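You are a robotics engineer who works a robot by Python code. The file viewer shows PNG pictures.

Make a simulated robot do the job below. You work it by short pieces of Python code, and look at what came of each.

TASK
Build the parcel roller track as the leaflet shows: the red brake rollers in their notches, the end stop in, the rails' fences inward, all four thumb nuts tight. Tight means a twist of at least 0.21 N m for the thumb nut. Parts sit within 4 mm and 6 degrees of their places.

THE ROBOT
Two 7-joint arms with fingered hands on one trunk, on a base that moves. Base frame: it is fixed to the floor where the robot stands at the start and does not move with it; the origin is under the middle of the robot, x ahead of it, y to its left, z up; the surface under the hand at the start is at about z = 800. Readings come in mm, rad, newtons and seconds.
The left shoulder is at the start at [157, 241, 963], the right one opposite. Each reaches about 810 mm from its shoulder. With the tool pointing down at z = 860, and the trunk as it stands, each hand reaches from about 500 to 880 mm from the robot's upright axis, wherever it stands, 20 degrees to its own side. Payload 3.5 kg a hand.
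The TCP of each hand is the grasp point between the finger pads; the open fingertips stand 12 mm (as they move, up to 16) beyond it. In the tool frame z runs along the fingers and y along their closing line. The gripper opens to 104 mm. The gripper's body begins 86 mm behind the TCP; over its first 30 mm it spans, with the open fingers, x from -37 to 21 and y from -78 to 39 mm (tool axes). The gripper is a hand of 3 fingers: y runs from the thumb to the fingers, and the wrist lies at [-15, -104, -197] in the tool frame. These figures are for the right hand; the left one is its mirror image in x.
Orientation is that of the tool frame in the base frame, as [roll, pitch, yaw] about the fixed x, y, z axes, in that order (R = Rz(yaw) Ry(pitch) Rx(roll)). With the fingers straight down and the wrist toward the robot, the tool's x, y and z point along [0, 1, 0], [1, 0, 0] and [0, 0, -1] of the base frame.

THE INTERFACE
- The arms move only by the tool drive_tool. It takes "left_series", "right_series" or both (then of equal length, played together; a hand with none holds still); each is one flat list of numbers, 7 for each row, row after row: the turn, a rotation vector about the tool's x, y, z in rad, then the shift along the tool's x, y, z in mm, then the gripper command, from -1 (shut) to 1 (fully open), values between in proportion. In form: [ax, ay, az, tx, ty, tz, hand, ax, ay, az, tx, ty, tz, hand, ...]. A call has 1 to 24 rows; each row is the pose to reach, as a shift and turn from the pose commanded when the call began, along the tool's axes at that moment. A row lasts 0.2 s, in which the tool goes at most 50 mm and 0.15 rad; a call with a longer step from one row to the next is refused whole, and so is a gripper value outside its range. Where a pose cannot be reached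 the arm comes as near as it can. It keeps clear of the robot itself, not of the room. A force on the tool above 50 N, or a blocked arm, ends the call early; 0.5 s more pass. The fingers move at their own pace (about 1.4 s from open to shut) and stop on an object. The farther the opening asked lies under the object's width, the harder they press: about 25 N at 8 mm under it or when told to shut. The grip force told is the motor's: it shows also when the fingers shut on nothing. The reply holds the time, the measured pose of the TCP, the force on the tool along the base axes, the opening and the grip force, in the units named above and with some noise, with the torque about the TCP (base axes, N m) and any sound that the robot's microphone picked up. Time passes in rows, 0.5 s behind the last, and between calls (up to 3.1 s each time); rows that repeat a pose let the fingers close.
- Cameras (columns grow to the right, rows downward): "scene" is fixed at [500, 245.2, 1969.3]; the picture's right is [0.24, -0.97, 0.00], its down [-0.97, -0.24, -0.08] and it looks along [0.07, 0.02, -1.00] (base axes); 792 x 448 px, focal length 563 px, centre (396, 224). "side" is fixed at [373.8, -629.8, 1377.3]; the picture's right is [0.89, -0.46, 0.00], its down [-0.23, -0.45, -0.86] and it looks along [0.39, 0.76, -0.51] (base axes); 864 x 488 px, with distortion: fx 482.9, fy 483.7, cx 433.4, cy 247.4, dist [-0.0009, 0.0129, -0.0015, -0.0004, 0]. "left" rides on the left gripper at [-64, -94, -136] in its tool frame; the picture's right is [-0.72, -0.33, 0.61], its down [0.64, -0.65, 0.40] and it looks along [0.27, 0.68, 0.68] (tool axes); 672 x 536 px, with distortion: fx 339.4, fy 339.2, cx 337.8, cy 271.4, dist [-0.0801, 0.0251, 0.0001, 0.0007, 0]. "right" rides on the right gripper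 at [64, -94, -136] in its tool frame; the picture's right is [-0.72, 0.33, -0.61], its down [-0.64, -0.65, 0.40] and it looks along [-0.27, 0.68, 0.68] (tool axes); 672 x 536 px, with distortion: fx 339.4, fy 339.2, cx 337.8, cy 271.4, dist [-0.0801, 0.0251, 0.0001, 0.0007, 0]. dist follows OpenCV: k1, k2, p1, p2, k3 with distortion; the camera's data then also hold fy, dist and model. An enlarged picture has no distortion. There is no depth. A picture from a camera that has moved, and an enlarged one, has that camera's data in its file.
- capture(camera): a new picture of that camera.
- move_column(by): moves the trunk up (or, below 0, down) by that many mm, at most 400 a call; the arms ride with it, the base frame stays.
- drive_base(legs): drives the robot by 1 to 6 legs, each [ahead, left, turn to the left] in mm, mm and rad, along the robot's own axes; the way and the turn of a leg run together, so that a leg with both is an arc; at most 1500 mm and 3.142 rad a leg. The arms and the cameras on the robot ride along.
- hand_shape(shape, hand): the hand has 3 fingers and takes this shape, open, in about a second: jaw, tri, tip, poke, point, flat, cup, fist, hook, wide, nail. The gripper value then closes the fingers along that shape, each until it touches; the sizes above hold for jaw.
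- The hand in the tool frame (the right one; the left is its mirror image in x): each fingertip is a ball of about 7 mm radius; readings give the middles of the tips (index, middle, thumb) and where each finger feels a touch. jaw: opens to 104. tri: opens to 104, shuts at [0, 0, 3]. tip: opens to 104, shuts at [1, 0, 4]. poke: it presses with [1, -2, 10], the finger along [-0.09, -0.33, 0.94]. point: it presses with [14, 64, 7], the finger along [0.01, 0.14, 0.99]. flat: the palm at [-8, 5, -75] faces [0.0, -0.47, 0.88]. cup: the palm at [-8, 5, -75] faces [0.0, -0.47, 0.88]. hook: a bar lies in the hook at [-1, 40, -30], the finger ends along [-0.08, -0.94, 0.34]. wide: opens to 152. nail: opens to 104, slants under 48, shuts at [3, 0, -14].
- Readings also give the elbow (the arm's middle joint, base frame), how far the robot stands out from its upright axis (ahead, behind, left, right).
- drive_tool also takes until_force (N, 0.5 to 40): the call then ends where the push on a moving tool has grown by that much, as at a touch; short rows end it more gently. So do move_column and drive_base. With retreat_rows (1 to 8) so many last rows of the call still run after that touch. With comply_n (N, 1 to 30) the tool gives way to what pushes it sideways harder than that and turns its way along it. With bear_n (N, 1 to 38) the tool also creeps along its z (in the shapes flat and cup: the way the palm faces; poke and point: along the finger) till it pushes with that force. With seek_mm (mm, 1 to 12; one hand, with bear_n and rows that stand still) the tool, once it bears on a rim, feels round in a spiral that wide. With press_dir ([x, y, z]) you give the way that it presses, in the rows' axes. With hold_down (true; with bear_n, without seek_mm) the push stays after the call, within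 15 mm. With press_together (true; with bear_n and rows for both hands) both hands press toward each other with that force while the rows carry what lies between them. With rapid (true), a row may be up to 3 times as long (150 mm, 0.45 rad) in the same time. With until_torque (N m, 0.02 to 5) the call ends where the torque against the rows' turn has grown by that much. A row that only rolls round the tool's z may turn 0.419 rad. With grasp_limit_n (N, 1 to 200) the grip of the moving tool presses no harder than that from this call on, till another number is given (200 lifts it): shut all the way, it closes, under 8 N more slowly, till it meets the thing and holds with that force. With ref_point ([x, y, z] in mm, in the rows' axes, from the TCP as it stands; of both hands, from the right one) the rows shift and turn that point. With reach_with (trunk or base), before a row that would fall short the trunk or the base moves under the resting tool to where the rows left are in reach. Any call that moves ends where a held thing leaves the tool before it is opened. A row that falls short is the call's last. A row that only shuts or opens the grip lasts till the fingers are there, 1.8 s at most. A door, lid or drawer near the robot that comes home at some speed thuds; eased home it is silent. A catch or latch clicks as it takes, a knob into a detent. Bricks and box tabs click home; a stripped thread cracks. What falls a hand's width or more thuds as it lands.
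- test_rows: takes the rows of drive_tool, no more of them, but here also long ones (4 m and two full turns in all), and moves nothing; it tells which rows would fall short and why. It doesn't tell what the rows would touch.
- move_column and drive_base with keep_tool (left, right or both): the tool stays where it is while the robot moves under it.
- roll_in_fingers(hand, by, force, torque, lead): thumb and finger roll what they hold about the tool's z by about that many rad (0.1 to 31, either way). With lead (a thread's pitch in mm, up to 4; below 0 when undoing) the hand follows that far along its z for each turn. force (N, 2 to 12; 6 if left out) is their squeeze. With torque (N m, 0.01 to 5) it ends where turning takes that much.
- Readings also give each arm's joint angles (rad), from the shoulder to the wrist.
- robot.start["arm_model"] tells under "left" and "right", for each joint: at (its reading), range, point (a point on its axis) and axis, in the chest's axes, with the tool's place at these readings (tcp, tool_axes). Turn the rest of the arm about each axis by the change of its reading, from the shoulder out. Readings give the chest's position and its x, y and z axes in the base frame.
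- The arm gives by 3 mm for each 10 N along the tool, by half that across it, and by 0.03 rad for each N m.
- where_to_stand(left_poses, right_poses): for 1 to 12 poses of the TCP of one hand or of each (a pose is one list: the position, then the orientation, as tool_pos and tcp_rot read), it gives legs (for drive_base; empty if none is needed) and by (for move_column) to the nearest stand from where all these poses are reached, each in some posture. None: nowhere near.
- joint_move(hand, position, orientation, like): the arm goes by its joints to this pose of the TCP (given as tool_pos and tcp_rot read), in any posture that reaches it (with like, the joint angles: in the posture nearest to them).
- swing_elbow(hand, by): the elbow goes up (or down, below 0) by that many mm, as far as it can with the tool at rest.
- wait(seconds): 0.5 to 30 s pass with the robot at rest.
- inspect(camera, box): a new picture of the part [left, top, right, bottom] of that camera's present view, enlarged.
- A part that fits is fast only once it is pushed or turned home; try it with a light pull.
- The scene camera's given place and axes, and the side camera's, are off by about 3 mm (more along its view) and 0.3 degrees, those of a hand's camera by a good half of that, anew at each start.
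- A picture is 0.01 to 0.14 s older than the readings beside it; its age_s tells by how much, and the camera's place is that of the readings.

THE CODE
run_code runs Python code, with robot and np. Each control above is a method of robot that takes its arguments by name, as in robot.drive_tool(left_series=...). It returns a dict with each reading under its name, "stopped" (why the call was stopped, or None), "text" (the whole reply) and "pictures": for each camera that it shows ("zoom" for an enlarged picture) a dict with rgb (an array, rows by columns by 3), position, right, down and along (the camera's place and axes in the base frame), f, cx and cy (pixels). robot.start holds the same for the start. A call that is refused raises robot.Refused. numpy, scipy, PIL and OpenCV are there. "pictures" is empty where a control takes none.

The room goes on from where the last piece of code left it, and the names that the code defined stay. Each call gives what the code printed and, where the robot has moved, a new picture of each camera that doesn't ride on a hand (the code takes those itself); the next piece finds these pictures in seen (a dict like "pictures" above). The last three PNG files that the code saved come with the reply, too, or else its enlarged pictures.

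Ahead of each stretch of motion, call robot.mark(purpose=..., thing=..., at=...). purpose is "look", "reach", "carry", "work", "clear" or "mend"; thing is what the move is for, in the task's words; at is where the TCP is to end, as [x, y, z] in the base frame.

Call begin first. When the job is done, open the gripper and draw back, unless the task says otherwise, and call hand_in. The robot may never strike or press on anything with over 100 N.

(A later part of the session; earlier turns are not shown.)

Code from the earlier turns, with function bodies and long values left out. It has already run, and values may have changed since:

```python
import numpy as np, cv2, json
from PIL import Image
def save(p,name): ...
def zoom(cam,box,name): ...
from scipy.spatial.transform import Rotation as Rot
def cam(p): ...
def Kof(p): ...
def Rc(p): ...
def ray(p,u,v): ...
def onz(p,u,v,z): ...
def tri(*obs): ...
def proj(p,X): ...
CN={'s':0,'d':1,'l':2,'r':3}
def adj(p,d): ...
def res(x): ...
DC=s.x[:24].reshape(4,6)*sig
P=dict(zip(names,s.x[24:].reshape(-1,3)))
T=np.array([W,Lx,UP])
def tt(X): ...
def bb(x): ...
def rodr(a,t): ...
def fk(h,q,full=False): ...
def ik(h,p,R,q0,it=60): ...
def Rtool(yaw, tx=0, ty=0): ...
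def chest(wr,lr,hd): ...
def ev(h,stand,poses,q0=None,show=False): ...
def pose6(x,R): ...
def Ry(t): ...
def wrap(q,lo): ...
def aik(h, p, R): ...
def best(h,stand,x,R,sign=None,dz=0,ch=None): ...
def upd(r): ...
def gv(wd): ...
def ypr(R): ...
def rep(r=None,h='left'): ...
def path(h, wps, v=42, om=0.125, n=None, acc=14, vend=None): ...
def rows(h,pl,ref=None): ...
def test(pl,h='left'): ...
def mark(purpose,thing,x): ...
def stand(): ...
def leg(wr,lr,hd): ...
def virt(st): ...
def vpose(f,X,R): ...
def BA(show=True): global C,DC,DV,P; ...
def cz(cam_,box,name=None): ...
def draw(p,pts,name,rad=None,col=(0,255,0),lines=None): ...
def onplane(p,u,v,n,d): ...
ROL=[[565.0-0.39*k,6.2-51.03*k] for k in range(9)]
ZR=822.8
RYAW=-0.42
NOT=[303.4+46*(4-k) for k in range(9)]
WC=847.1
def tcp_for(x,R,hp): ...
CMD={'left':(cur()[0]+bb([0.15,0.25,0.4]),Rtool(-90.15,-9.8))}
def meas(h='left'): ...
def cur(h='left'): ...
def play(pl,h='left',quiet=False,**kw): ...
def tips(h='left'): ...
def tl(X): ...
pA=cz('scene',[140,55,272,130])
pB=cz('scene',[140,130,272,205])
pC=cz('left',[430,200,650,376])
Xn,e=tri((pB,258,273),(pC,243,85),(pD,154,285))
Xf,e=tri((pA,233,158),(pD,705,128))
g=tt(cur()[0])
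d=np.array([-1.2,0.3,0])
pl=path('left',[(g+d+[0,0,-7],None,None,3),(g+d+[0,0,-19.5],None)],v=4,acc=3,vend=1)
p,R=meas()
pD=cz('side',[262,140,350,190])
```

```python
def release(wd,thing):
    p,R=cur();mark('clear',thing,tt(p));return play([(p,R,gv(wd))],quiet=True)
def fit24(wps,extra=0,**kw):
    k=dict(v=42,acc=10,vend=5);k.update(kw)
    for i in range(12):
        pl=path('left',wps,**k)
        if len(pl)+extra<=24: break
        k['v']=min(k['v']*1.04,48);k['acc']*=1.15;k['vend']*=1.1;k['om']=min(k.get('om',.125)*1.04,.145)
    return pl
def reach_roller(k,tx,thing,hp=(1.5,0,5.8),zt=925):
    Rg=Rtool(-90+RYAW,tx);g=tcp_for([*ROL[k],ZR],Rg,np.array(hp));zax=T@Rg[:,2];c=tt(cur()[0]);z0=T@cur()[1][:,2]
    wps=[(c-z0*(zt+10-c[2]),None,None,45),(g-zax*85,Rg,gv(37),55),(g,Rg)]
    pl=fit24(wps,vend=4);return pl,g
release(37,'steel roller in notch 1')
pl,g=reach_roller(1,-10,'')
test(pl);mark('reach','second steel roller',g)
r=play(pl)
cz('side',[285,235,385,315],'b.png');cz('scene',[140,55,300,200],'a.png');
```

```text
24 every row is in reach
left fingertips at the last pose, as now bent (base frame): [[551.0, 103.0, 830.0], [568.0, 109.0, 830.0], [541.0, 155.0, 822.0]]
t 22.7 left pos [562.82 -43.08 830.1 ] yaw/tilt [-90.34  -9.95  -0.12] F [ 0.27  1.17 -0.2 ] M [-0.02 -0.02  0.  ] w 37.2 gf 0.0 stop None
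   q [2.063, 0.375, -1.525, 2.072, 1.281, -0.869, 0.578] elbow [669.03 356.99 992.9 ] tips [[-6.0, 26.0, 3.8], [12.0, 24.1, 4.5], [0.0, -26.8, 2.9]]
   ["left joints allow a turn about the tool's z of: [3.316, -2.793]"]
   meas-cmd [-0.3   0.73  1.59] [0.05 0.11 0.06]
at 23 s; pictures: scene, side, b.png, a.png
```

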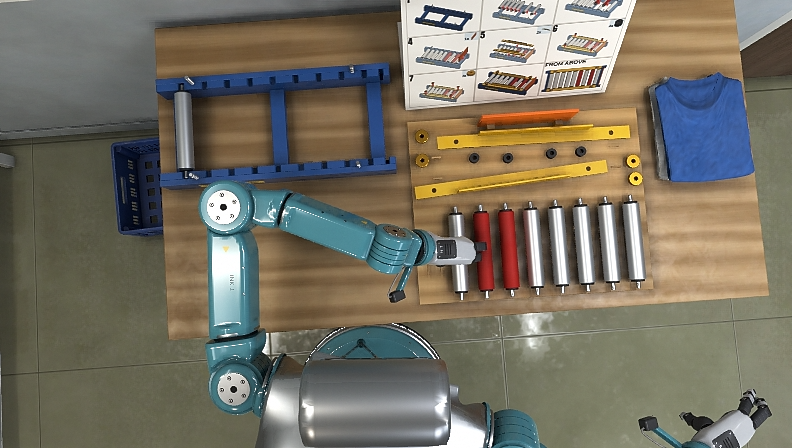

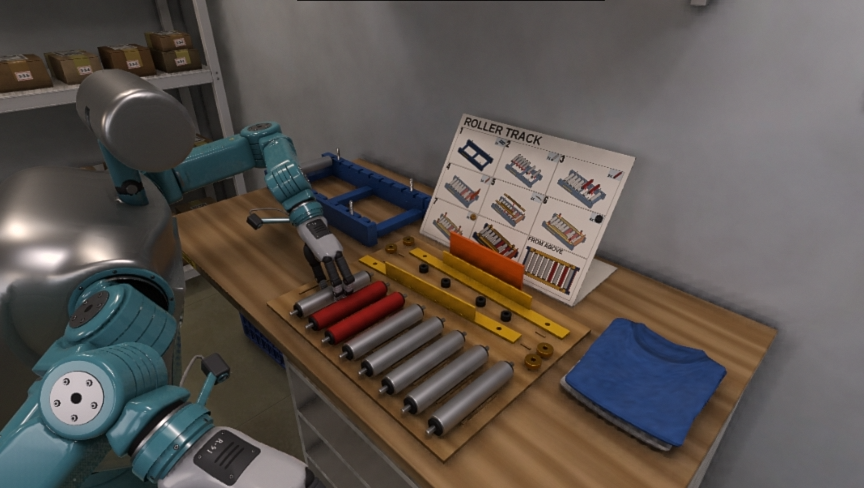

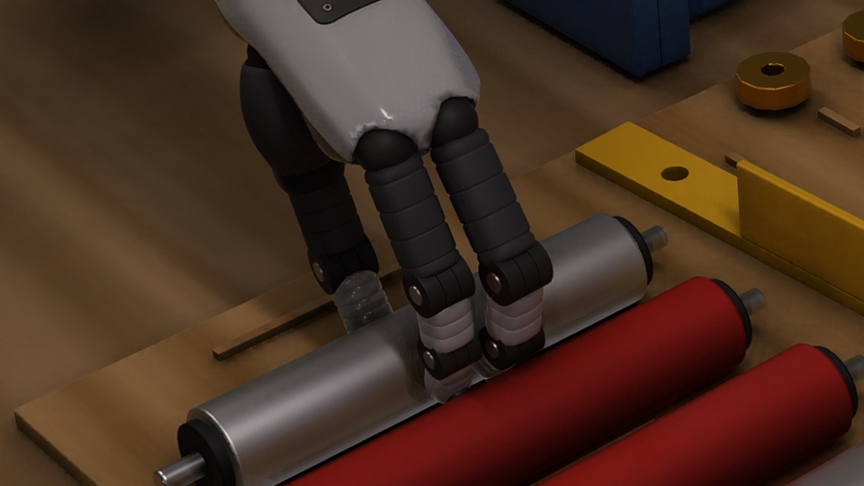

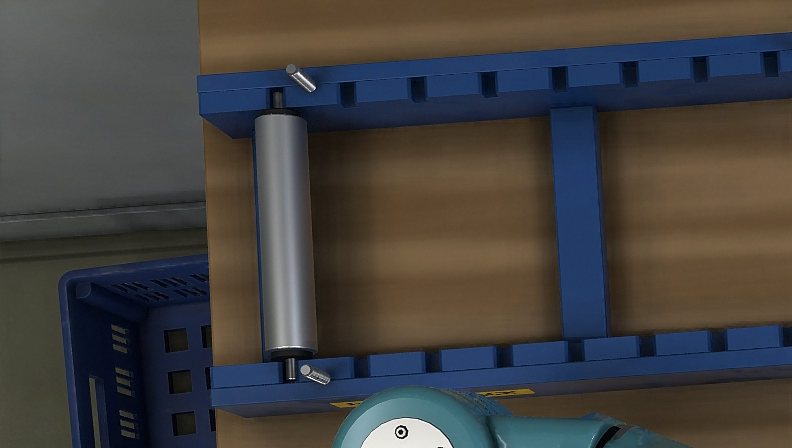

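```python
HPH=np.array([2.0,-1.1,7.6])
OFF=np.array([0.3,-0.9,0.3])   # measured minus commanded over the frame
def grip(n=12,**kw):
    p,R=cur();return play([(p,R,-1.0)],grasp_limit_n=n,**kw)
def carry_roller(j,tx,thing,zh=872,zc=935):
    Rp=Rtool(-90+0.25,tx);hv=tcp_for([WC,NOT[j],zh],Rp,HPH)-OFF;g=tt(cur()[0]);z0=T@cur()[1][:,2]
    pl=fit24([(g-z0*(zc-g[2]),None,None,70),([hv[0],hv[1],zc+3],Rp,None,50),(hv,Rp)],vend=6)
    t=robot.test_rows(left_series=rows('left',pl[:24]))['text']
    if not t.startswith('every'): print(t);return
    mark('carry',thing,hv-[0,0,18]);return play(pl)
def look_roller(j):
    p,R=meas();c=p+R@HPH;ends=[c-R[:,0]*94.8,c+R[:,0]*94.8];print('pred ends',tt(ends[0]),tt(ends[1]),'target l',NOT[j])
    ims=[];V={}
    for nm,cm,X,hw in [('sn','scene',ends[0],25),('sf','scene',ends[1],25),('dn','side',ends[0],22),('df','side',ends[1],22)]:
        base=adj(robot.start['pictures'][cm],DC[CN['s' if cm=='scene' else 'd']]);u,v=proj(base,X)[0]
        q=cz(cm,[u-66,v-37,u+66,v+37]);uv=proj(q,X)[0];V[nm]=(q,uv)
        im=np.clip(np.asarray(q['rgb'])*(1.3 if cm=='scene' else 1.9),0,255).astype(np.uint8)
        M=np.array([[4,0,200-4*uv[0]],[0,4,200-4*uv[1]]]);im=cv2.warpAffine(im,M,(400,400),flags=cv2.INTER_CUBIC)
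        cv2.drawMarker(im,(200,200),(0,255,0),cv2.MARKER_CROSS,20,1);ims.append(im)
    Image.fromarray(np.vstack([np.hstack(ims[:2]),np.hstack(ims[2:])])).save('a.png');return V
def ends(V,sn,sf,dn,df):
    # pixel places in the 400 px tiles
    o=lambda k,a:(V[k][0],*(V[k][1]+(np.array(a)-200)/4))
    A=tri(o('sn',sn),o('dn',dn))[0];Bq=tri(o('sf',sf),o('df',df))[0];print(tt(A),tt(Bq),'centre in hand',tl((A+Bq)/2));return tt(A),tt(Bq)
r=grip()
if 20<r['left_grip_width']<33:
    r=carry_roller(1,8,'steel roller to notch 2');V=look_roller(1);cz('left',[430,200,650,376],'b.png')
```

```text
t 23.9 left pos [563.07 -43.27 830.5 ] yaw/tilt [-90.34  -9.95  -0.12] F [-0.46 -1.43 -0.1 ] M [0.   0.   0.02] w 27.7 gf 11.4 stop None
   q [2.063, 0.375, -1.525, 2.07, 1.281, -0.869, 0.578] elbow [669.03 356.99 992.9 ] tips [[-6.1, 20.0, 4.7], [10.7, 20.6, 4.2], [0.2, -21.3, 2.8]]
   ['left_mean force: [0.06, -0.67, -0.04]', 'left_touch: [[-5.8, 15.8, 4.8], [11.2, 15.4, 3.6], [0.3, -16.4, 3.9]]', 'right_mean force: [0.24, 0.25, 0.07]', "left joints allow a turn about the tool's z of: [3.316, -2.793]"]
   meas-cmd [-0.05  0.54  1.99] [0.05 0.11 0.06]
t 28.7 left pos [845.42 440.42 880.2 ] yaw/tilt [-90.01   7.6   -0.  ] F [ 0.29 -0.09 -1.5 ] M [ 0.02  0.02 -0.01] w 25.4 gf 12.1 stop None
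   q [2.119, 1.096, -1.325, 1.072, 1.948, -1.759, -1.161] elbow [597.77 561.19 989.  ] tips [[-5.0, 20.3, 3.7], [10.6, 20.0, 1.9], [-1.1, -20.1, 3.0]]
   ['left_touch: [[-4.9, 15.6, 5.1], [10.7, 15.2, 4.4], [-1.4, -14.9, 3.8]]', "left joints allow a turn about the tool's z of: [0.349, -3.665]"]
   meas-cmd [0.61 0.28 1.13] [-0.4  -0.   -0.26]
pred ends [752.62 442.54 872.81] [942.22 442.49 872.81] target l 441.4
at 29 s; pictures: scene, side, a.png, b.png
```

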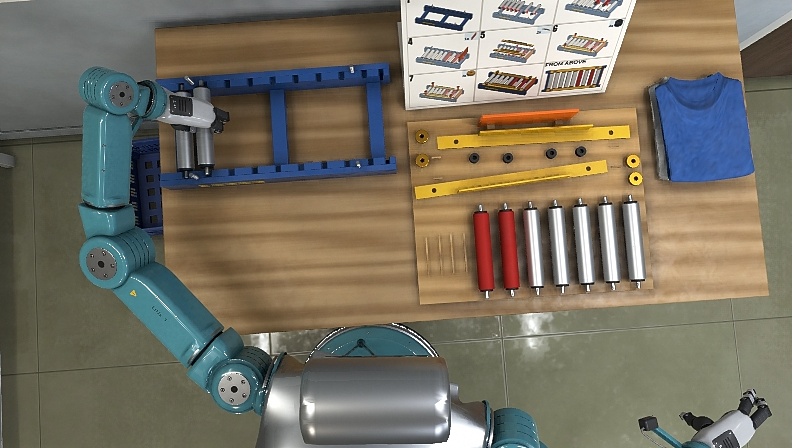

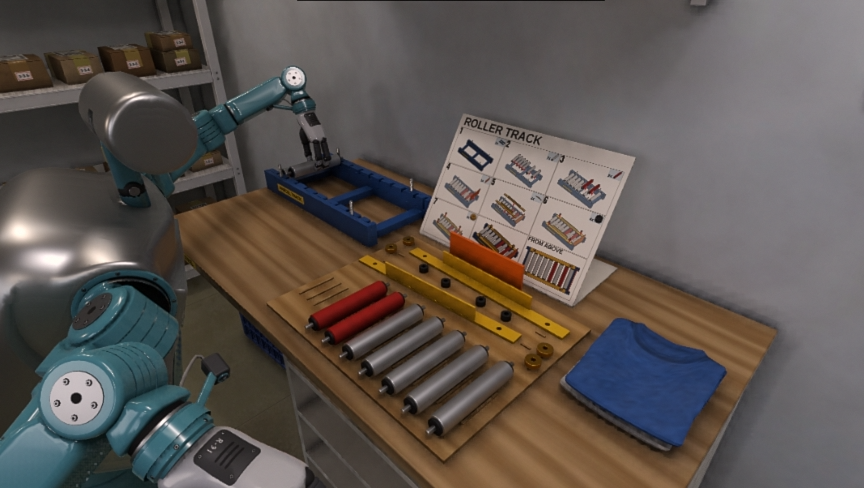

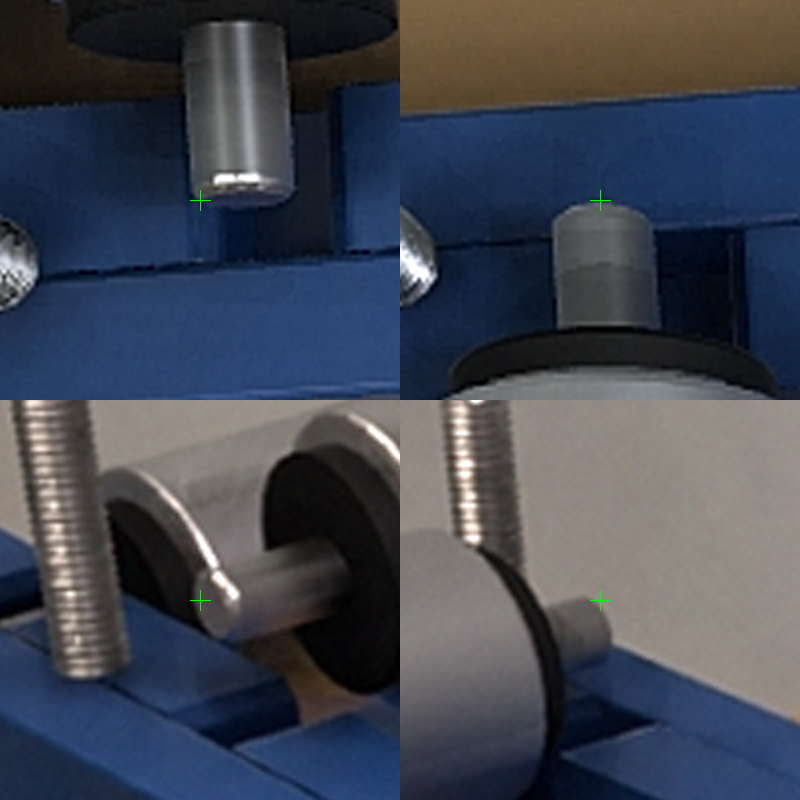

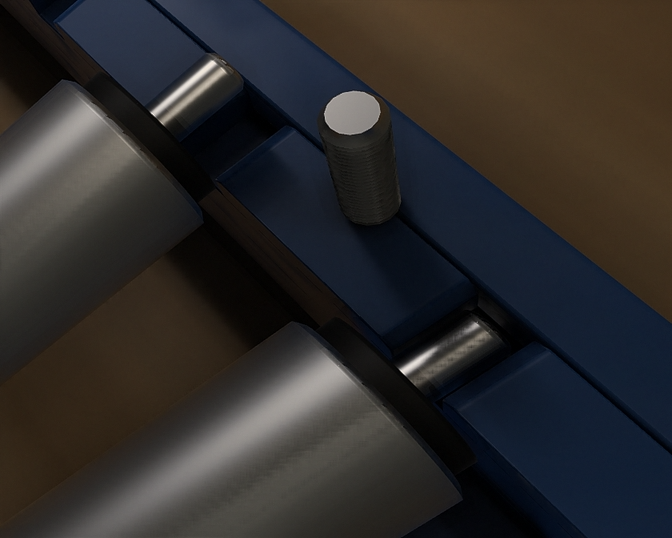

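```python
A_,B_=ends(V,(241,195),(204,216),(218,204),(190,229))
```

```text
[752.71 438.98 873.38] [941.74 443.58 869.3 ] centre in hand [1.8  0.32 8.9 ]
at 29 s; pictures: none, as the robot has not moved
```

```python
def align(A,Bq,tA,tB):
    # rigid move (table axes) taking segment A-B to tA-tB, applied to the commanded pose
    a=(Bq-A)/np.linalg.norm(Bq-A);b=np.array(tB,float)-tA;b/=np.linalg.norm(b);ax=np.cross(a,b);dR=Rot.from_rotvec(ax/max(np.linalg.norm(ax),1e-9)*np.arcsin(np.linalg.norm(ax))).as_matrix()
    p,R=cur();x=dR@(tt(p)-(A+Bq)/2)+(np.array(tA)+tB)/2
    return x,T.T@dR@T@R
def lower_roller(j,A,Bq,zend=853.2,uf=3.5):
    x,R=align(A,Bq,np.array([WC-94.8,NOT[j],zend]),np.array([WC+94.8,NOT[j],zend]))
    pl=path('left',[(x+[0,0,865.5-zend],R,None,2),(x,R)],v=4,om=0.02,acc=3,vend=1)
    return play(pl,until_force=uf)
r=lower_roller(1,A_,B_)
cz('left',[430,200,650,376],'b.png');pD=cz('side',[262,135,372,197]);Image.fromarray(np.clip(np.asarray(pD['rgb'])*1.8,0,255).astype(np.uint8)).save('a.png')
```

```text
t 30.2 left pos [846.63 440.25 861.7 ] yaw/tilt [-90.97   8.     1.39] F [-0.66 -0.42 -1.5 ] M [-0.01  0.01  0.08] w 26.3 gf 12.4 stop None
   q [2.075, 1.126, -1.321, 1.127, 1.944, -1.71, -1.185] elbow [596.41 566.46 983.8 ] tips [[-5.0, 20.3, 3.7], [9.5, 19.3, 3.1], [0.5, -21.7, 3.8]]
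   ['left_touch: [[-4.7, 15.8, 5.3], [10.1, 14.4, 3.5], [-0.1, -15.7, 3.9]]', "left joints allow a turn about the tool's z of: [0.524, -3.84]"]
   meas-cmd [ 2.13 -0.08  0.82] [-0.01 -0.14 -0.02]
at 30 s; pictures: scene, side, b.png, a.png
```

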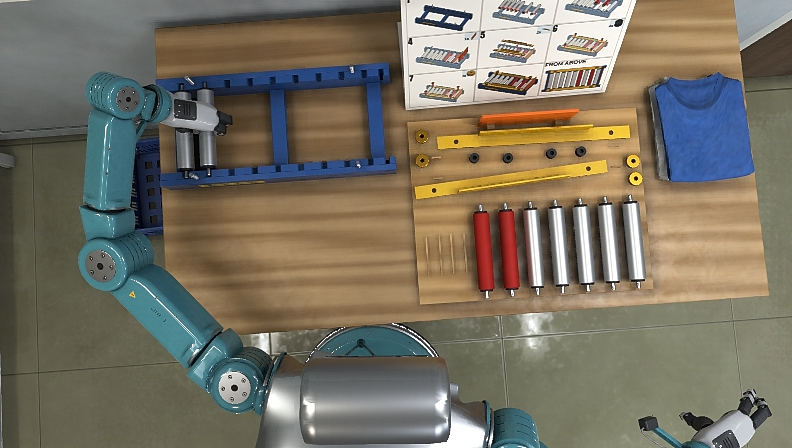

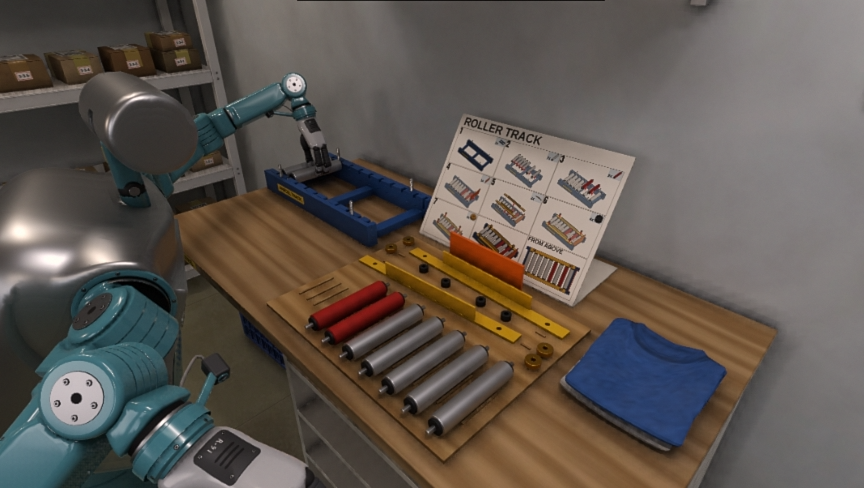

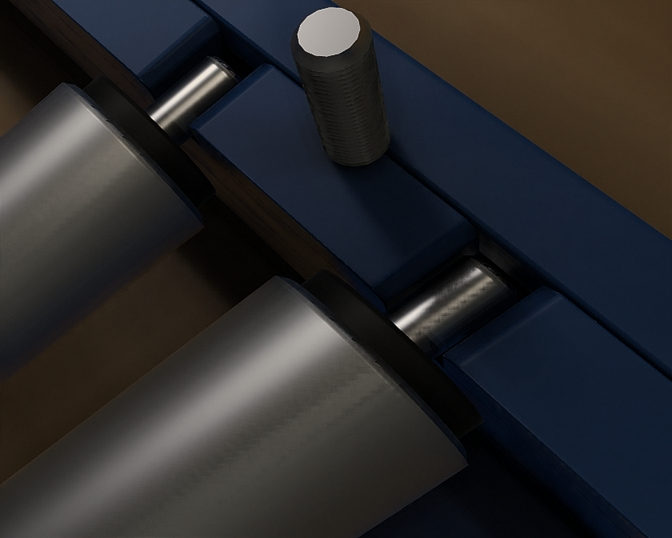

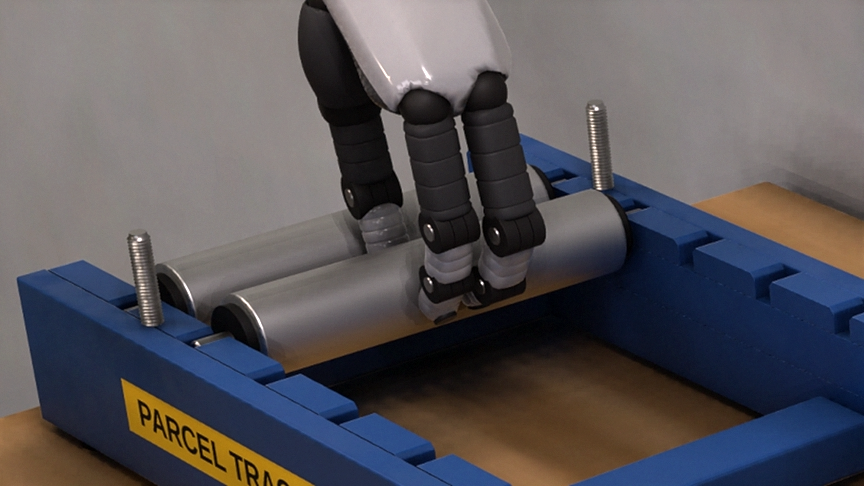

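```python
tasks=[('r8',[562,-402,829],-90,0),('r8u',[562,-402,930],-90,0),('r4',[563,-198,829],-90,8),('r3',[563,-147,829],-90,8),('r2',[564,-96,829],-90,8),('n3',[847,395,862],-90,8),('n3u',[847,395,935],-90,8),('n9u',[847,119,935],-90,0),
('es',[825,-202,870],0,0),('esu',[825,-202,930],0,0),('esP',[847,84,930],-90,0),('rlF',[803,-221,832],0,0),('rlN',[696,-168,832],4,0),('rPN',[762,303,930],0,0),('rPF',[932,303,930],0,0),('sp4',[755,-316,812],-30,0),('nu3',[726,-419,815],-75,0),('nu4',[690,-419,815],-75,0),('sFL',[943,464,905],25,0),('sNR',[751,142,905],-40,0),('sNL',[751,464,905],0,0)]
print(' '*18+' '.join('%5s'%t[0] for t in tasks))
for hd in (-28,-34,-40):
  for lr in (40,60,80,100):
    print('%4d %4d %6.1f  '%(155,lr,hd),' '.join('%5.2f'%best('left',(155,lr,hd),x,Rtool(y,t),-1)[0] for n,x,y,t in tasks))
def vtest(st,seq):
    f=virt(st);pl=[(*f(X,Rtool(y,t)),0) for X,y,t in seq];return robot.test_rows(left_series=rows('left',pl))['text'].split('\nleft fingertips')[0]
for st in [(155,70,-34),(155,80,-38),(155,60,-30)]:
    print(st,vtest(st,[([847,300,935],-90,8),([562,-402,930],-90,0),([562,-402,829],-90,0),([562,-402,930],-90,0),([847,395,935],-90,8),([847,395,862],-90,8),([847,395,935],-90,8)]))
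    print(st,vtest(st,[([847,300,935],-90,8),([563,-198,930],-90,8),([563,-198,829],-90,8),([563,-198,930],-90,8),([847,119,935],-90,0),([563,-147,930],-90,8),([563,-147,829],-90,8),([563,-147,930],-90,8),([847,165,935],-90,0),([564,-96,930],-90,8),([564,-96,829],-90,8),([564,-96,930],-90,8),([847,257,935],-90,0)]))
```

```text
r8   r8u    r4    r3    r2    n3   n3u   n9u    es   esu   esP   rlF   rlN   rPN   rPF   sp4   nu3   nu4   sFL   sNR   sNL
 155   40  -28.0    0.25  0.20  0.48  0.31  0.15  0.33  0.16  0.56  0.56  0.49  0.54  0.58  0.45  0.38  0.71  0.46 -1.00  0.15  0.76  0.30  0.45
 155   60  -28.0    0.17  0.11  0.56  0.37  0.21  0.38  0.22  0.57  0.56  0.49  0.54  0.52  0.44  0.35  0.72  0.38 -1.17 -0.09  0.75  0.29  0.45
 155   80  -28.0    0.07 -0.02  0.64  0.44  0.27  0.41  0.26  0.52  0.50  0.45  0.58  0.46  0.48  0.32  0.69  0.29 -1.35 -1.18  0.73  0.28  0.46
 155  100  -28.0   -0.05 -1.04  0.63  0.52  0.34  0.43  0.30  0.55  0.43  0.37  0.58  0.38  0.46  0.30  0.69  0.19 -1.52 -1.35  0.72  0.29  0.47
 155   40  -34.0    0.44  0.40  0.36  0.19  0.05  0.31  0.11  0.53  0.50  0.44  0.57  0.54  0.40  0.39  0.71  0.66  0.39  0.42  0.75  0.27  0.35
 155   60  -34.0    0.37  0.32  0.43  0.25  0.10  0.35  0.18  0.56  0.54  0.46  0.59  0.57  0.43  0.35  0.70  0.59  0.26  0.32  0.73  0.25  0.38
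 155   80  -34.0    0.29  0.23  0.50  0.32  0.16  0.38  0.24  0.57  0.54  0.46  0.62  0.56  0.43  0.32  0.71  0.52 -1.05  0.19  0.72  0.24  0.40
 155  100  -34.0    0.20  0.13  0.58  0.39  0.22  0.42  0.28  0.60  0.55  0.47  0.60  0.56  0.44  0.29  0.72  0.43 -1.22 -1.05  0.72  0.24  0.40
 155   40  -40.0    0.62  0.58  0.24  0.08 -0.05  0.25 -1.00  0.50  0.47  0.37  0.56  0.52  0.36  0.39  0.67  0.69  0.63  0.64  0.69  0.27  0.31
 155   60  -40.0    0.55  0.52  0.31  0.14 -0.00  0.30  0.12  0.53  0.47  0.41  0.57  0.51  0.38  0.38  0.67  0.71  0.54  0.56  0.69  0.24  0.32
 155   80  -40.0    0.49  0.44  0.38  0.21  0.05  0.35  0.19  0.56  0.51  0.42  0.60  0.55  0.39  0.34  0.67  0.71  0.44  0.47  0.68  0.22  0.35
 155  100  -40.0    0.42  0.36  0.45  0.27  0.11  0.38  0.23  0.56  0.50  0.43  0.62  0.53  0.41  0.30  0.67  0.65  0.30  0.36  0.68  0.21  0.36
(155, 70, -34) left hand would fall short: row 5 (row 5: joint 6 at its end (1 is at the shoulder); short by 85.0 mm and 0.0 rad; another posture of the arm reaches the last pose; with reach_with the robot looks for a place from which the rows are in reach)
(155, 70, -34) every row is in reach
(155, 80, -38) left hand would fall short: row 1 (row 1: joint 6 at its end (1 is at the shoulder); short by 11.0 mm and 0.017 rad; another posture of the arm reaches the last pose; with reach_with the robot looks for a place from which the rows are in reach)
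(155, 80, -38) left hand would fall short: row 1 (row 1: joint 6 at its end (1 is at the shoulder); short by 11.0 mm and 0.017 rad; another posture of the arm reaches the last pose; with reach_with the robot looks for a place from which the rows are in reach)
(155, 60, -30) every row is in reach
(155, 60, -30) every row is in reach
at 30 s; pictures: scene, side
```

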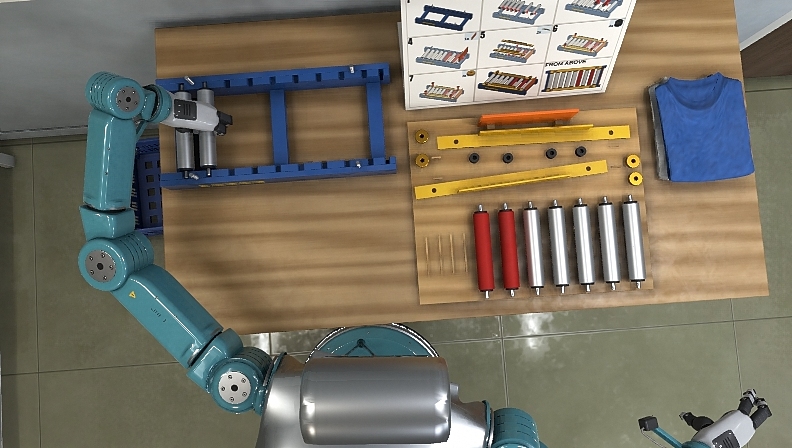

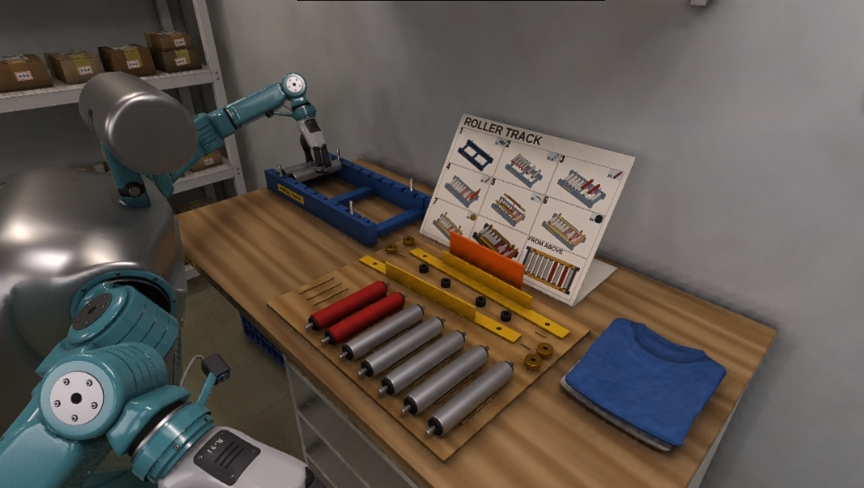

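```python
for st in [(158,52,-31),(160,55,-32),(160,45,-30)]:
    print(st,vtest(st,[([847,300,935],-90,8),([562,-402,930],-90,0),([562,-402,829],-90,0),([562,-402,930],-90,0),([847,395,925],-90,8),([847,395,862],-90,8),([847,395,925],-90,8)]))
    print(st,vtest(st,[([847,300,935],-90,8),([563,-147,930],-90,8),([563,-147,829],-90,8),([563,-147,930],-90,8),([847,165,935],-90,0),([564,-96,930],-90,8),([564,-96,829],-90,8),([564,-96,930],-90,8),([847,257,935],-90,0)]))
    print(st,vtest(st,[([847,300,935],-90,8),([726,-419,880],-70,0),([726,-419,812],-70,0),([726,-419,880],-70,0),([751,142,930],-30,0),([751,142,885],-30,0),([943,142,930],0,0),([943,464,930],25,0)]))
```

```text
(158, 52, -31) left hand would fall short: row 5, 7 (row 5: joint 1, 6 at its end (1 is at the shoulder); short by 38.0 mm and 0.0 rad; another posture of the arm reaches the last pose; with reach_with the robot looks for a place from which the rows are in reach)
(158, 52, -31) every row is in reach
(158, 52, -31) every row is in reach
(160, 55, -32) left hand would fall short: row 5, 7 (row 5: joint 6 at its end (1 is at the shoulder); short by 73.0 mm and 0.0 rad; another posture of the arm reaches the last pose; with reach_with the robot looks for a place from which the rows are in reach)
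(160, 55, -32) every row is in reach
(160, 55, -32) every row is in reach
(160, 45, -30) left hand would fall short: row 5, 7 (row 5: joint 1, 6 at its end (1 is at the shoulder); short by 25.0 mm and 0.0 rad; another posture of the arm reaches the last pose; with reach_with the robot looks for a place from which the rows are in reach)
(160, 45, -30) every row is in reach
(160, 45, -30) every row is in reach
at 30 s; pictures: scene, side
```

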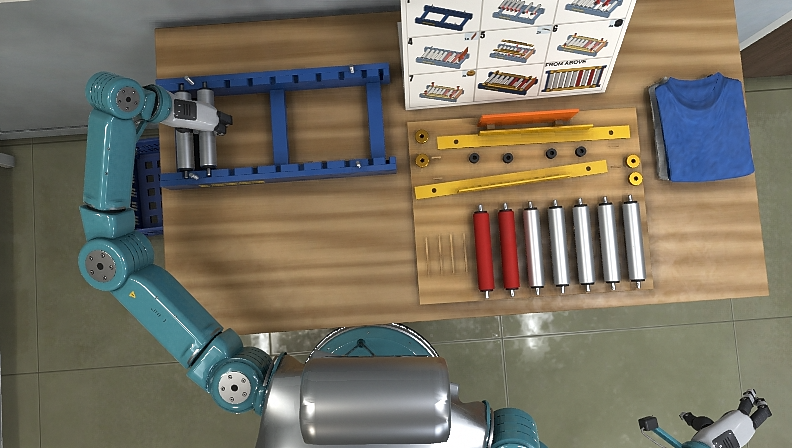

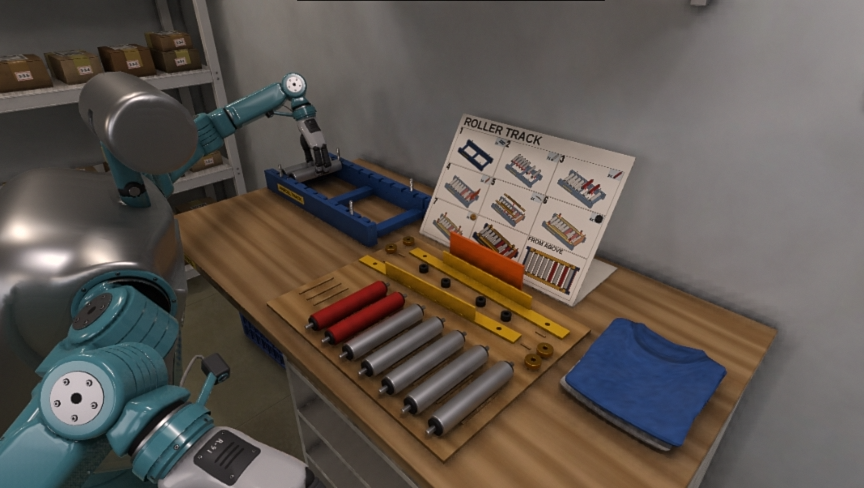

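```python
for st in [(158,52,-31),(160,60,-32),(158,58,-31)]:
  for tx in (14,20):
    print(st,tx,vtest(st,[([847,300,935],-90,8),([562,-402,930],-90,0),([562,-402,829],-90,0),([562,-402,930],-90,0),([847,395,930],-90,tx),([847,395,862],-90,tx),([847,395,930],-90,tx),([562,-351,930],-90,5),([562,-351,829],-90,5),([562,-351,930],-90,5),([847,349,930],-90,tx),([847,349,862],-90,tx)]))
  print(st,vtest(st,[([847,300,935],-90,8),([726,-419,880],-70,0),([726,-419,812],-70,0),([726,-419,880],-70,0),([751,142,930],-30,0),([751,142,885],-30,0),([943,142,930],0,0),([943,464,930],25,0)]))
```

```text
(158, 52, -31) 14 left hand would fall short: row 5, 7, 8 (row 5: joint 1, 6 at its end (1 is at the shoulder); short by 59.0 mm and 0.017 rad; another posture of the arm reaches the last pose; with reach_with the robot looks for a place from which the rows are in reach)
(158, 52, -31) 20 left hand would fall short: row 5, 7, 8 (row 5: joint 1, 6 at its end (1 is at the shoulder); short by 70.0 mm and 0.035 rad; another posture of the arm reaches the last pose; with reach_with the robot looks for a place from which the rows are in reach)
(158, 52, -31) every row is in reach
(160, 60, -32) 14 left hand would fall short: row 5, 7, 8 (row 5: joint 1, 6 at its end (1 is at the shoulder); short by 75.0 mm and 0.017 rad; another posture of the arm reaches the last pose; with reach_with the robot looks for a place from which the rows are in reach)
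(160, 60, -32) 20 left hand would fall short: row 5, 6, 7, 8 (row 5: joint 1, 6 at its end (1 is at the shoulder); short by 87.0 mm and 0.035 rad; another posture of the arm reaches the last pose; with reach_with the robot looks for a place from which the rows are in reach)
(160, 60, -32) every row is in reach
(158, 58, -31) 14 left hand would fall short: row 5, 7, 8 (row 5: joint 1, 6 at its end (1 is at the shoulder); short by 47.0 mm and 0.017 rad; another posture of the arm reaches the last pose; with reach_with the robot looks for a place from which the rows are in reach)
(158, 58, -31) 20 left hand would fall short: row 5, 7, 8 (row 5: joint 1, 6 at its end (1 is at the shoulder); short by 58.0 mm and 0.017 rad; another posture of the arm reaches the last pose; with reach_with the robot looks for a place from which the rows are in reach)
(158, 58, -31) left hand would fall short: row 2 (row 2: joint 2 at its end (1 is at the shoulder); short by 3.0 mm and 0.0 rad; another posture of the arm reaches the last pose; with reach_with the robot looks for a place from which the rows are in reach)
at 30 s; pictures: scene, side
```

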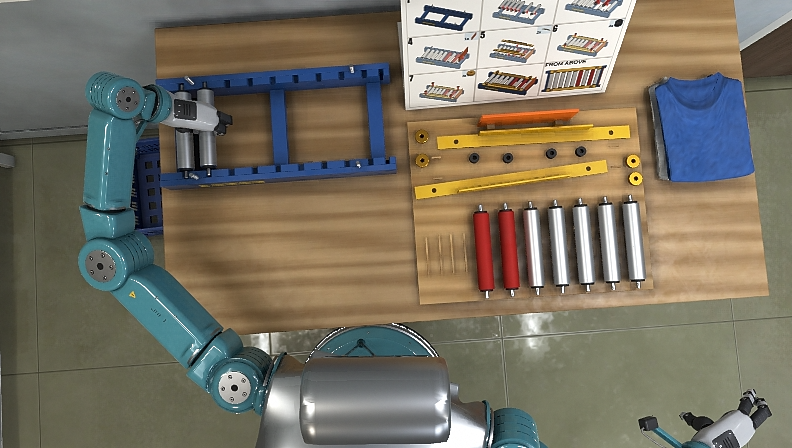

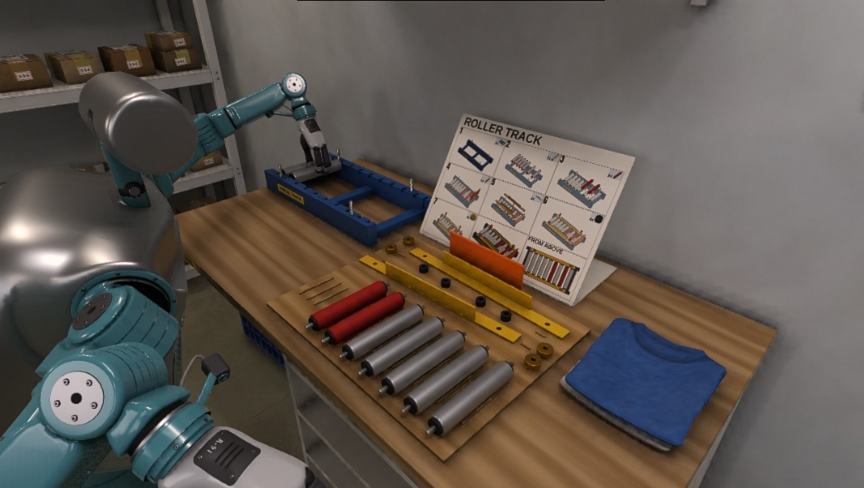

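```python
for st in [(158,70,-29),(158,80,-30),(158,65,-27),(158,60,-28),(158,75,-28)]:
  for tx in (6,):
    print(st,tx,vtest(st,[([847,300,935],-90,8),([562,-402,925],-90,0),([562,-402,829],-90,0),([562,-402,925],-90,0),([847,395,928],-90,tx),([847,395,862],-90,tx),([847,395,928],-90,tx),([562,-351,930],-90,5),([562,-351,829],-90,5),([562,-351,930],-90,5),([847,349,930],-90,tx),([847,349,862],-90,tx)]))
```

```text
(158, 70, -29) 6 every row is in reach
(158, 80, -30) 6 every row is in reach
(158, 65, -27) 6 every row is in reach
(158, 60, -28) 6 every row is in reach
(158, 75, -28) 6 every row is in reach
at 30 s; pictures: scene, side
```

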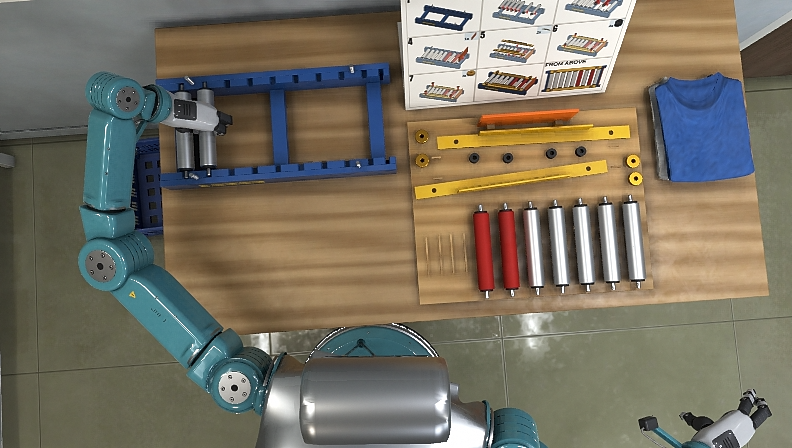

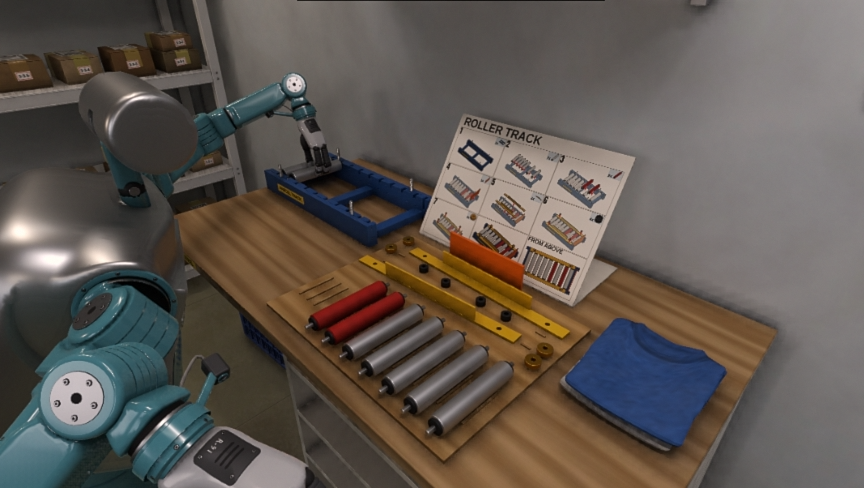

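```python
release(36,'steel roller in notch 2')
c=tt(cur()[0]);z0=T@cur()[1][:,2];x=c-z0*78+[-40,-10,0]
mark('clear','steel roller in notch 2',x)
r=play(path('left',[(c-z0*60,None,None,20),(x,Rtool(-88,5))],v=30,acc=9,vend=10))
mark('reach','third steel roller',[*ROL[8],829])
r=upd(robot.drive_base(legs=[leg(156,70,-28.5)]));rep(r);print(stand())
r=upd(robot.wait(seconds=0.5));rep(r);CMD['left']=meas()
cz('scene',[140,55,300,200],'a.png');
```

```text
t 33.3 left pos [802.31 419.27 938.7 ] yaw/tilt [-88.27   5.02   0.34] F [-0.72 -0.93  0.  ] M [-0.01  0.    0.  ] w 36.3 gf 0.0 stop None
   q [2.185, 1.162, -1.222, 1.274, 2.002, -1.819, -0.925] elbow [ 583.28  575.29 1002.3 ] tips [[-6.3, 23.8, 3.5], [10.9, 25.0, 3.2], [-0.1, -26.1, 3.2]]
   ["left joints allow a turn about the tool's z of: [0.349, -3.316]"]
   meas-cmd [-0.3  -0.22  0.6 ] [ 0.03 -0.34 -0.3 ]
t 34.8 left pos [832.59 176.02 939.  ] yaw/tilt [-99.34   5.08   0.17] F [-0.32 -0.    0.3 ] M [0.02 0.02 0.01] w 36.3 gf 0.0 stop None
   q [2.185, 1.161, -1.222, 1.271, 2.002, -1.82, -0.927] elbow [ 646.22  369.03 1002.5 ] tips [[-6.3, 23.8, 3.5], [10.9, 25.0, 3.2], [-0.1, -26.1, 3.2]]
(np.float64(142.41121419815306), np.float64(71.11748076674095), np.float64(-28.490420089652723))
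t 35.3 left pos [832.75 175.54 938.8 ] yaw/tilt [-99.34   5.02   0.17] F [ 0.32 -0.63  0.6 ] M [-0.01 -0.03 -0.03] w 36.3 gf 0.1 stop None
   q [2.185, 1.161, -1.222, 1.271, 2.002, -1.819, -0.927] elbow [ 646.22  369.03 1002.5 ] tips [[-6.3, 23.8, 3.5], [10.9, 25.0, 3.2], [-0.1, -26.1, 3.2]]
   ['left_mean force: [-0.37, -0.45, -0.08]', 'right_mean force: [0.05, -0.2, -0.18]']
at 35 s; pictures: scene, side, a.png
```

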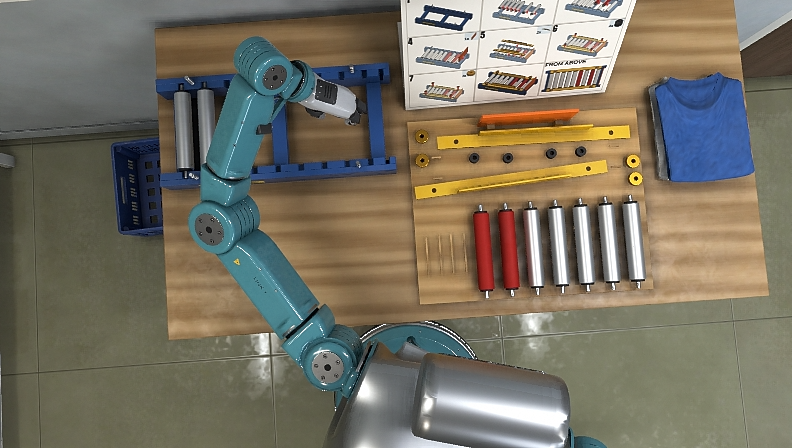

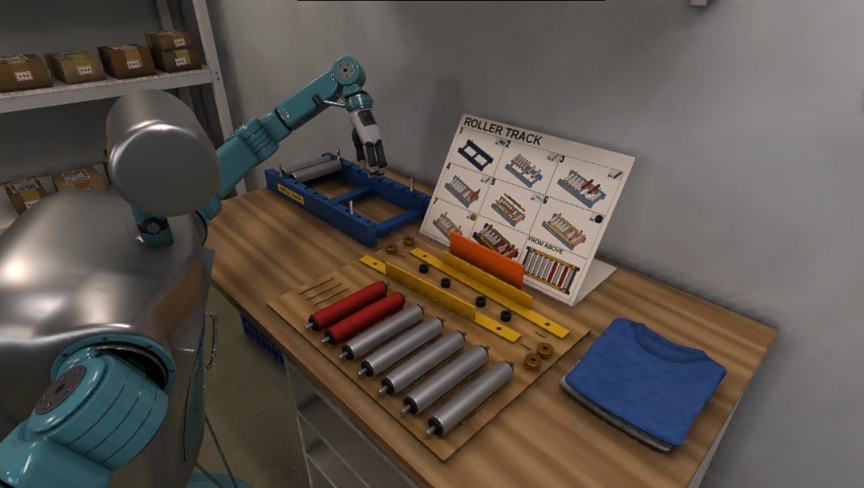

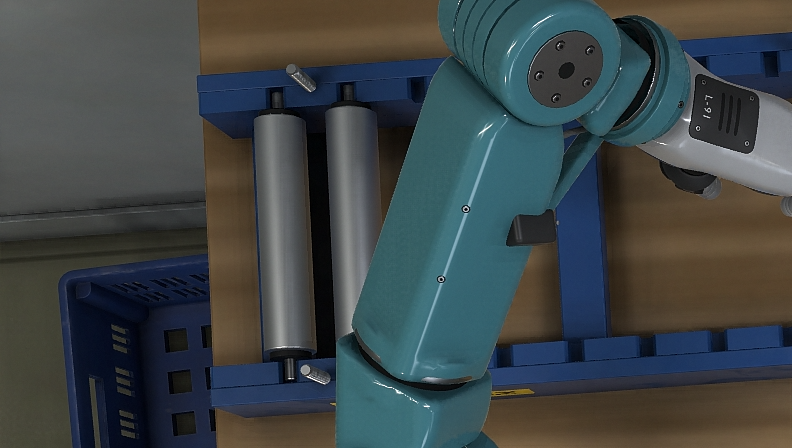

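```python
def seqtest(seq):
    pl=[(bb(X),Rtool(y,t),0) for X,y,t in seq];return robot.test_rows(left_series=rows('left',pl))['text'].split('\nleft fingertips')[0]
for tx in (3,6,10):
    print(tx,seqtest([([562,-402,915],-90,0),([562,-402,829],-90,0),([562,-402,915],-90,0),([847,395,928],-90,tx),([847,395,862],-90,tx),([847,395,928],-90,tx),([562,-351,930],-90,5),([562,-351,829],-90,5),([562,-351,930],-90,5),([847,349,930],-90,tx),([847,349,862],-90,tx)]))
print(best('left',stand(),[847,395,928],Rtool(-90,6),-1))
```

```text
3 every row is in reach
6 every row is in reach
10 every row is in reach
(np.float64(0.19942635018095567), array([-0.06,  2.05,  0.21,  0.68,  2.6 , -1.81, -1.66]), array([ 599.62,  398.82, 1078.59]), np.float64(566.2769357066788))
at 35 s; pictures: scene, side
```

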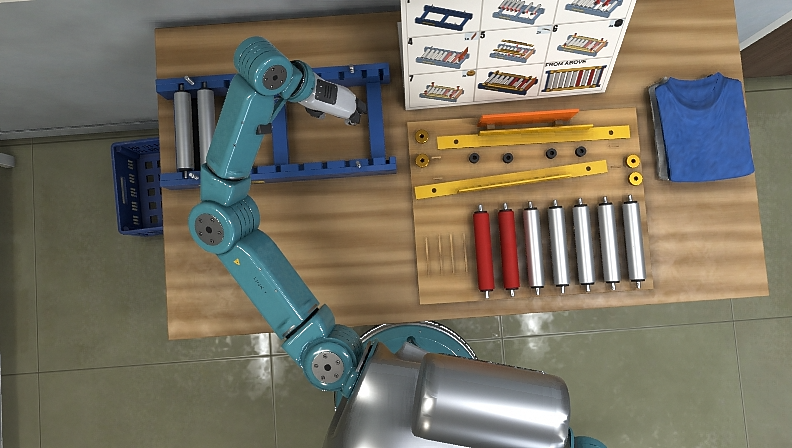

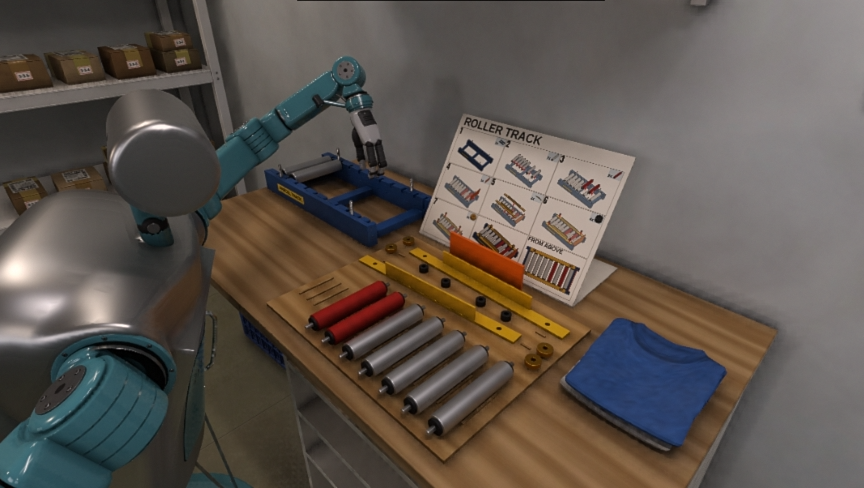

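```python
def goal_roller(k,tx,hp=(1.5,0,5.3)):
    Rg=Rtool(-90+RYAW,tx);return tcp_for([*ROL[k],ZR],Rg,np.array(hp)),Rg
def offs(): return tt(meas()[0]-cur()[0]),Rot.from_matrix(meas()[1]@cur()[1].T)
def rebase():
    CMD['left']=meas()
g,Rg=goal_roller(8,2);zax=T@Rg[:,2]
pl=fit24([(g-zax*85+[10,30,0],Rg,gv(36),60),(g-zax*24,Rg)],vend=6);test(pl)
r=play(pl)
q=cz('left',[430,200,650,376]);draw(q,[bb([ROL[k][0]-94.8,ROL[k][1]+0.7,ZR]) for k in (8,7)],'a.png')
draw(cz('side',[420,330,530,440]),tips(),'b.png',7)
```

```text
21 every row is in reach
left fingertips at the last pose, as now bent (base frame): [[659.0, -236.0, 847.0], [675.0, -232.0, 847.0], [649.0, -187.0, 849.0]]
t 40.3 left pos [ 561.64 -403.12  851.  ] yaw/tilt [-90.46   1.98   0.34] F [-0.73  0.02  0.1 ] M [0.02 0.   0.01] w 36.3 gf 0.1 stop None
   q [2.159, -0.293, -1.518, 0.895, 1.634, -1.077, 0.138] elbow [ 583.53  -29.25 1016.  ] tips [[-6.3, 23.8, 3.5], [10.9, 25.0, 3.2], [-0.1, -26.1, 3.2]]
   ["left joints allow a turn about the tool's z of: [0.349, -0.698]"]
   meas-cmd [ 1.27 -0.06 -1.08] [-0.02 -0.34 -0.05]
at 40 s; pictures: scene, side, a.png, b.png
```

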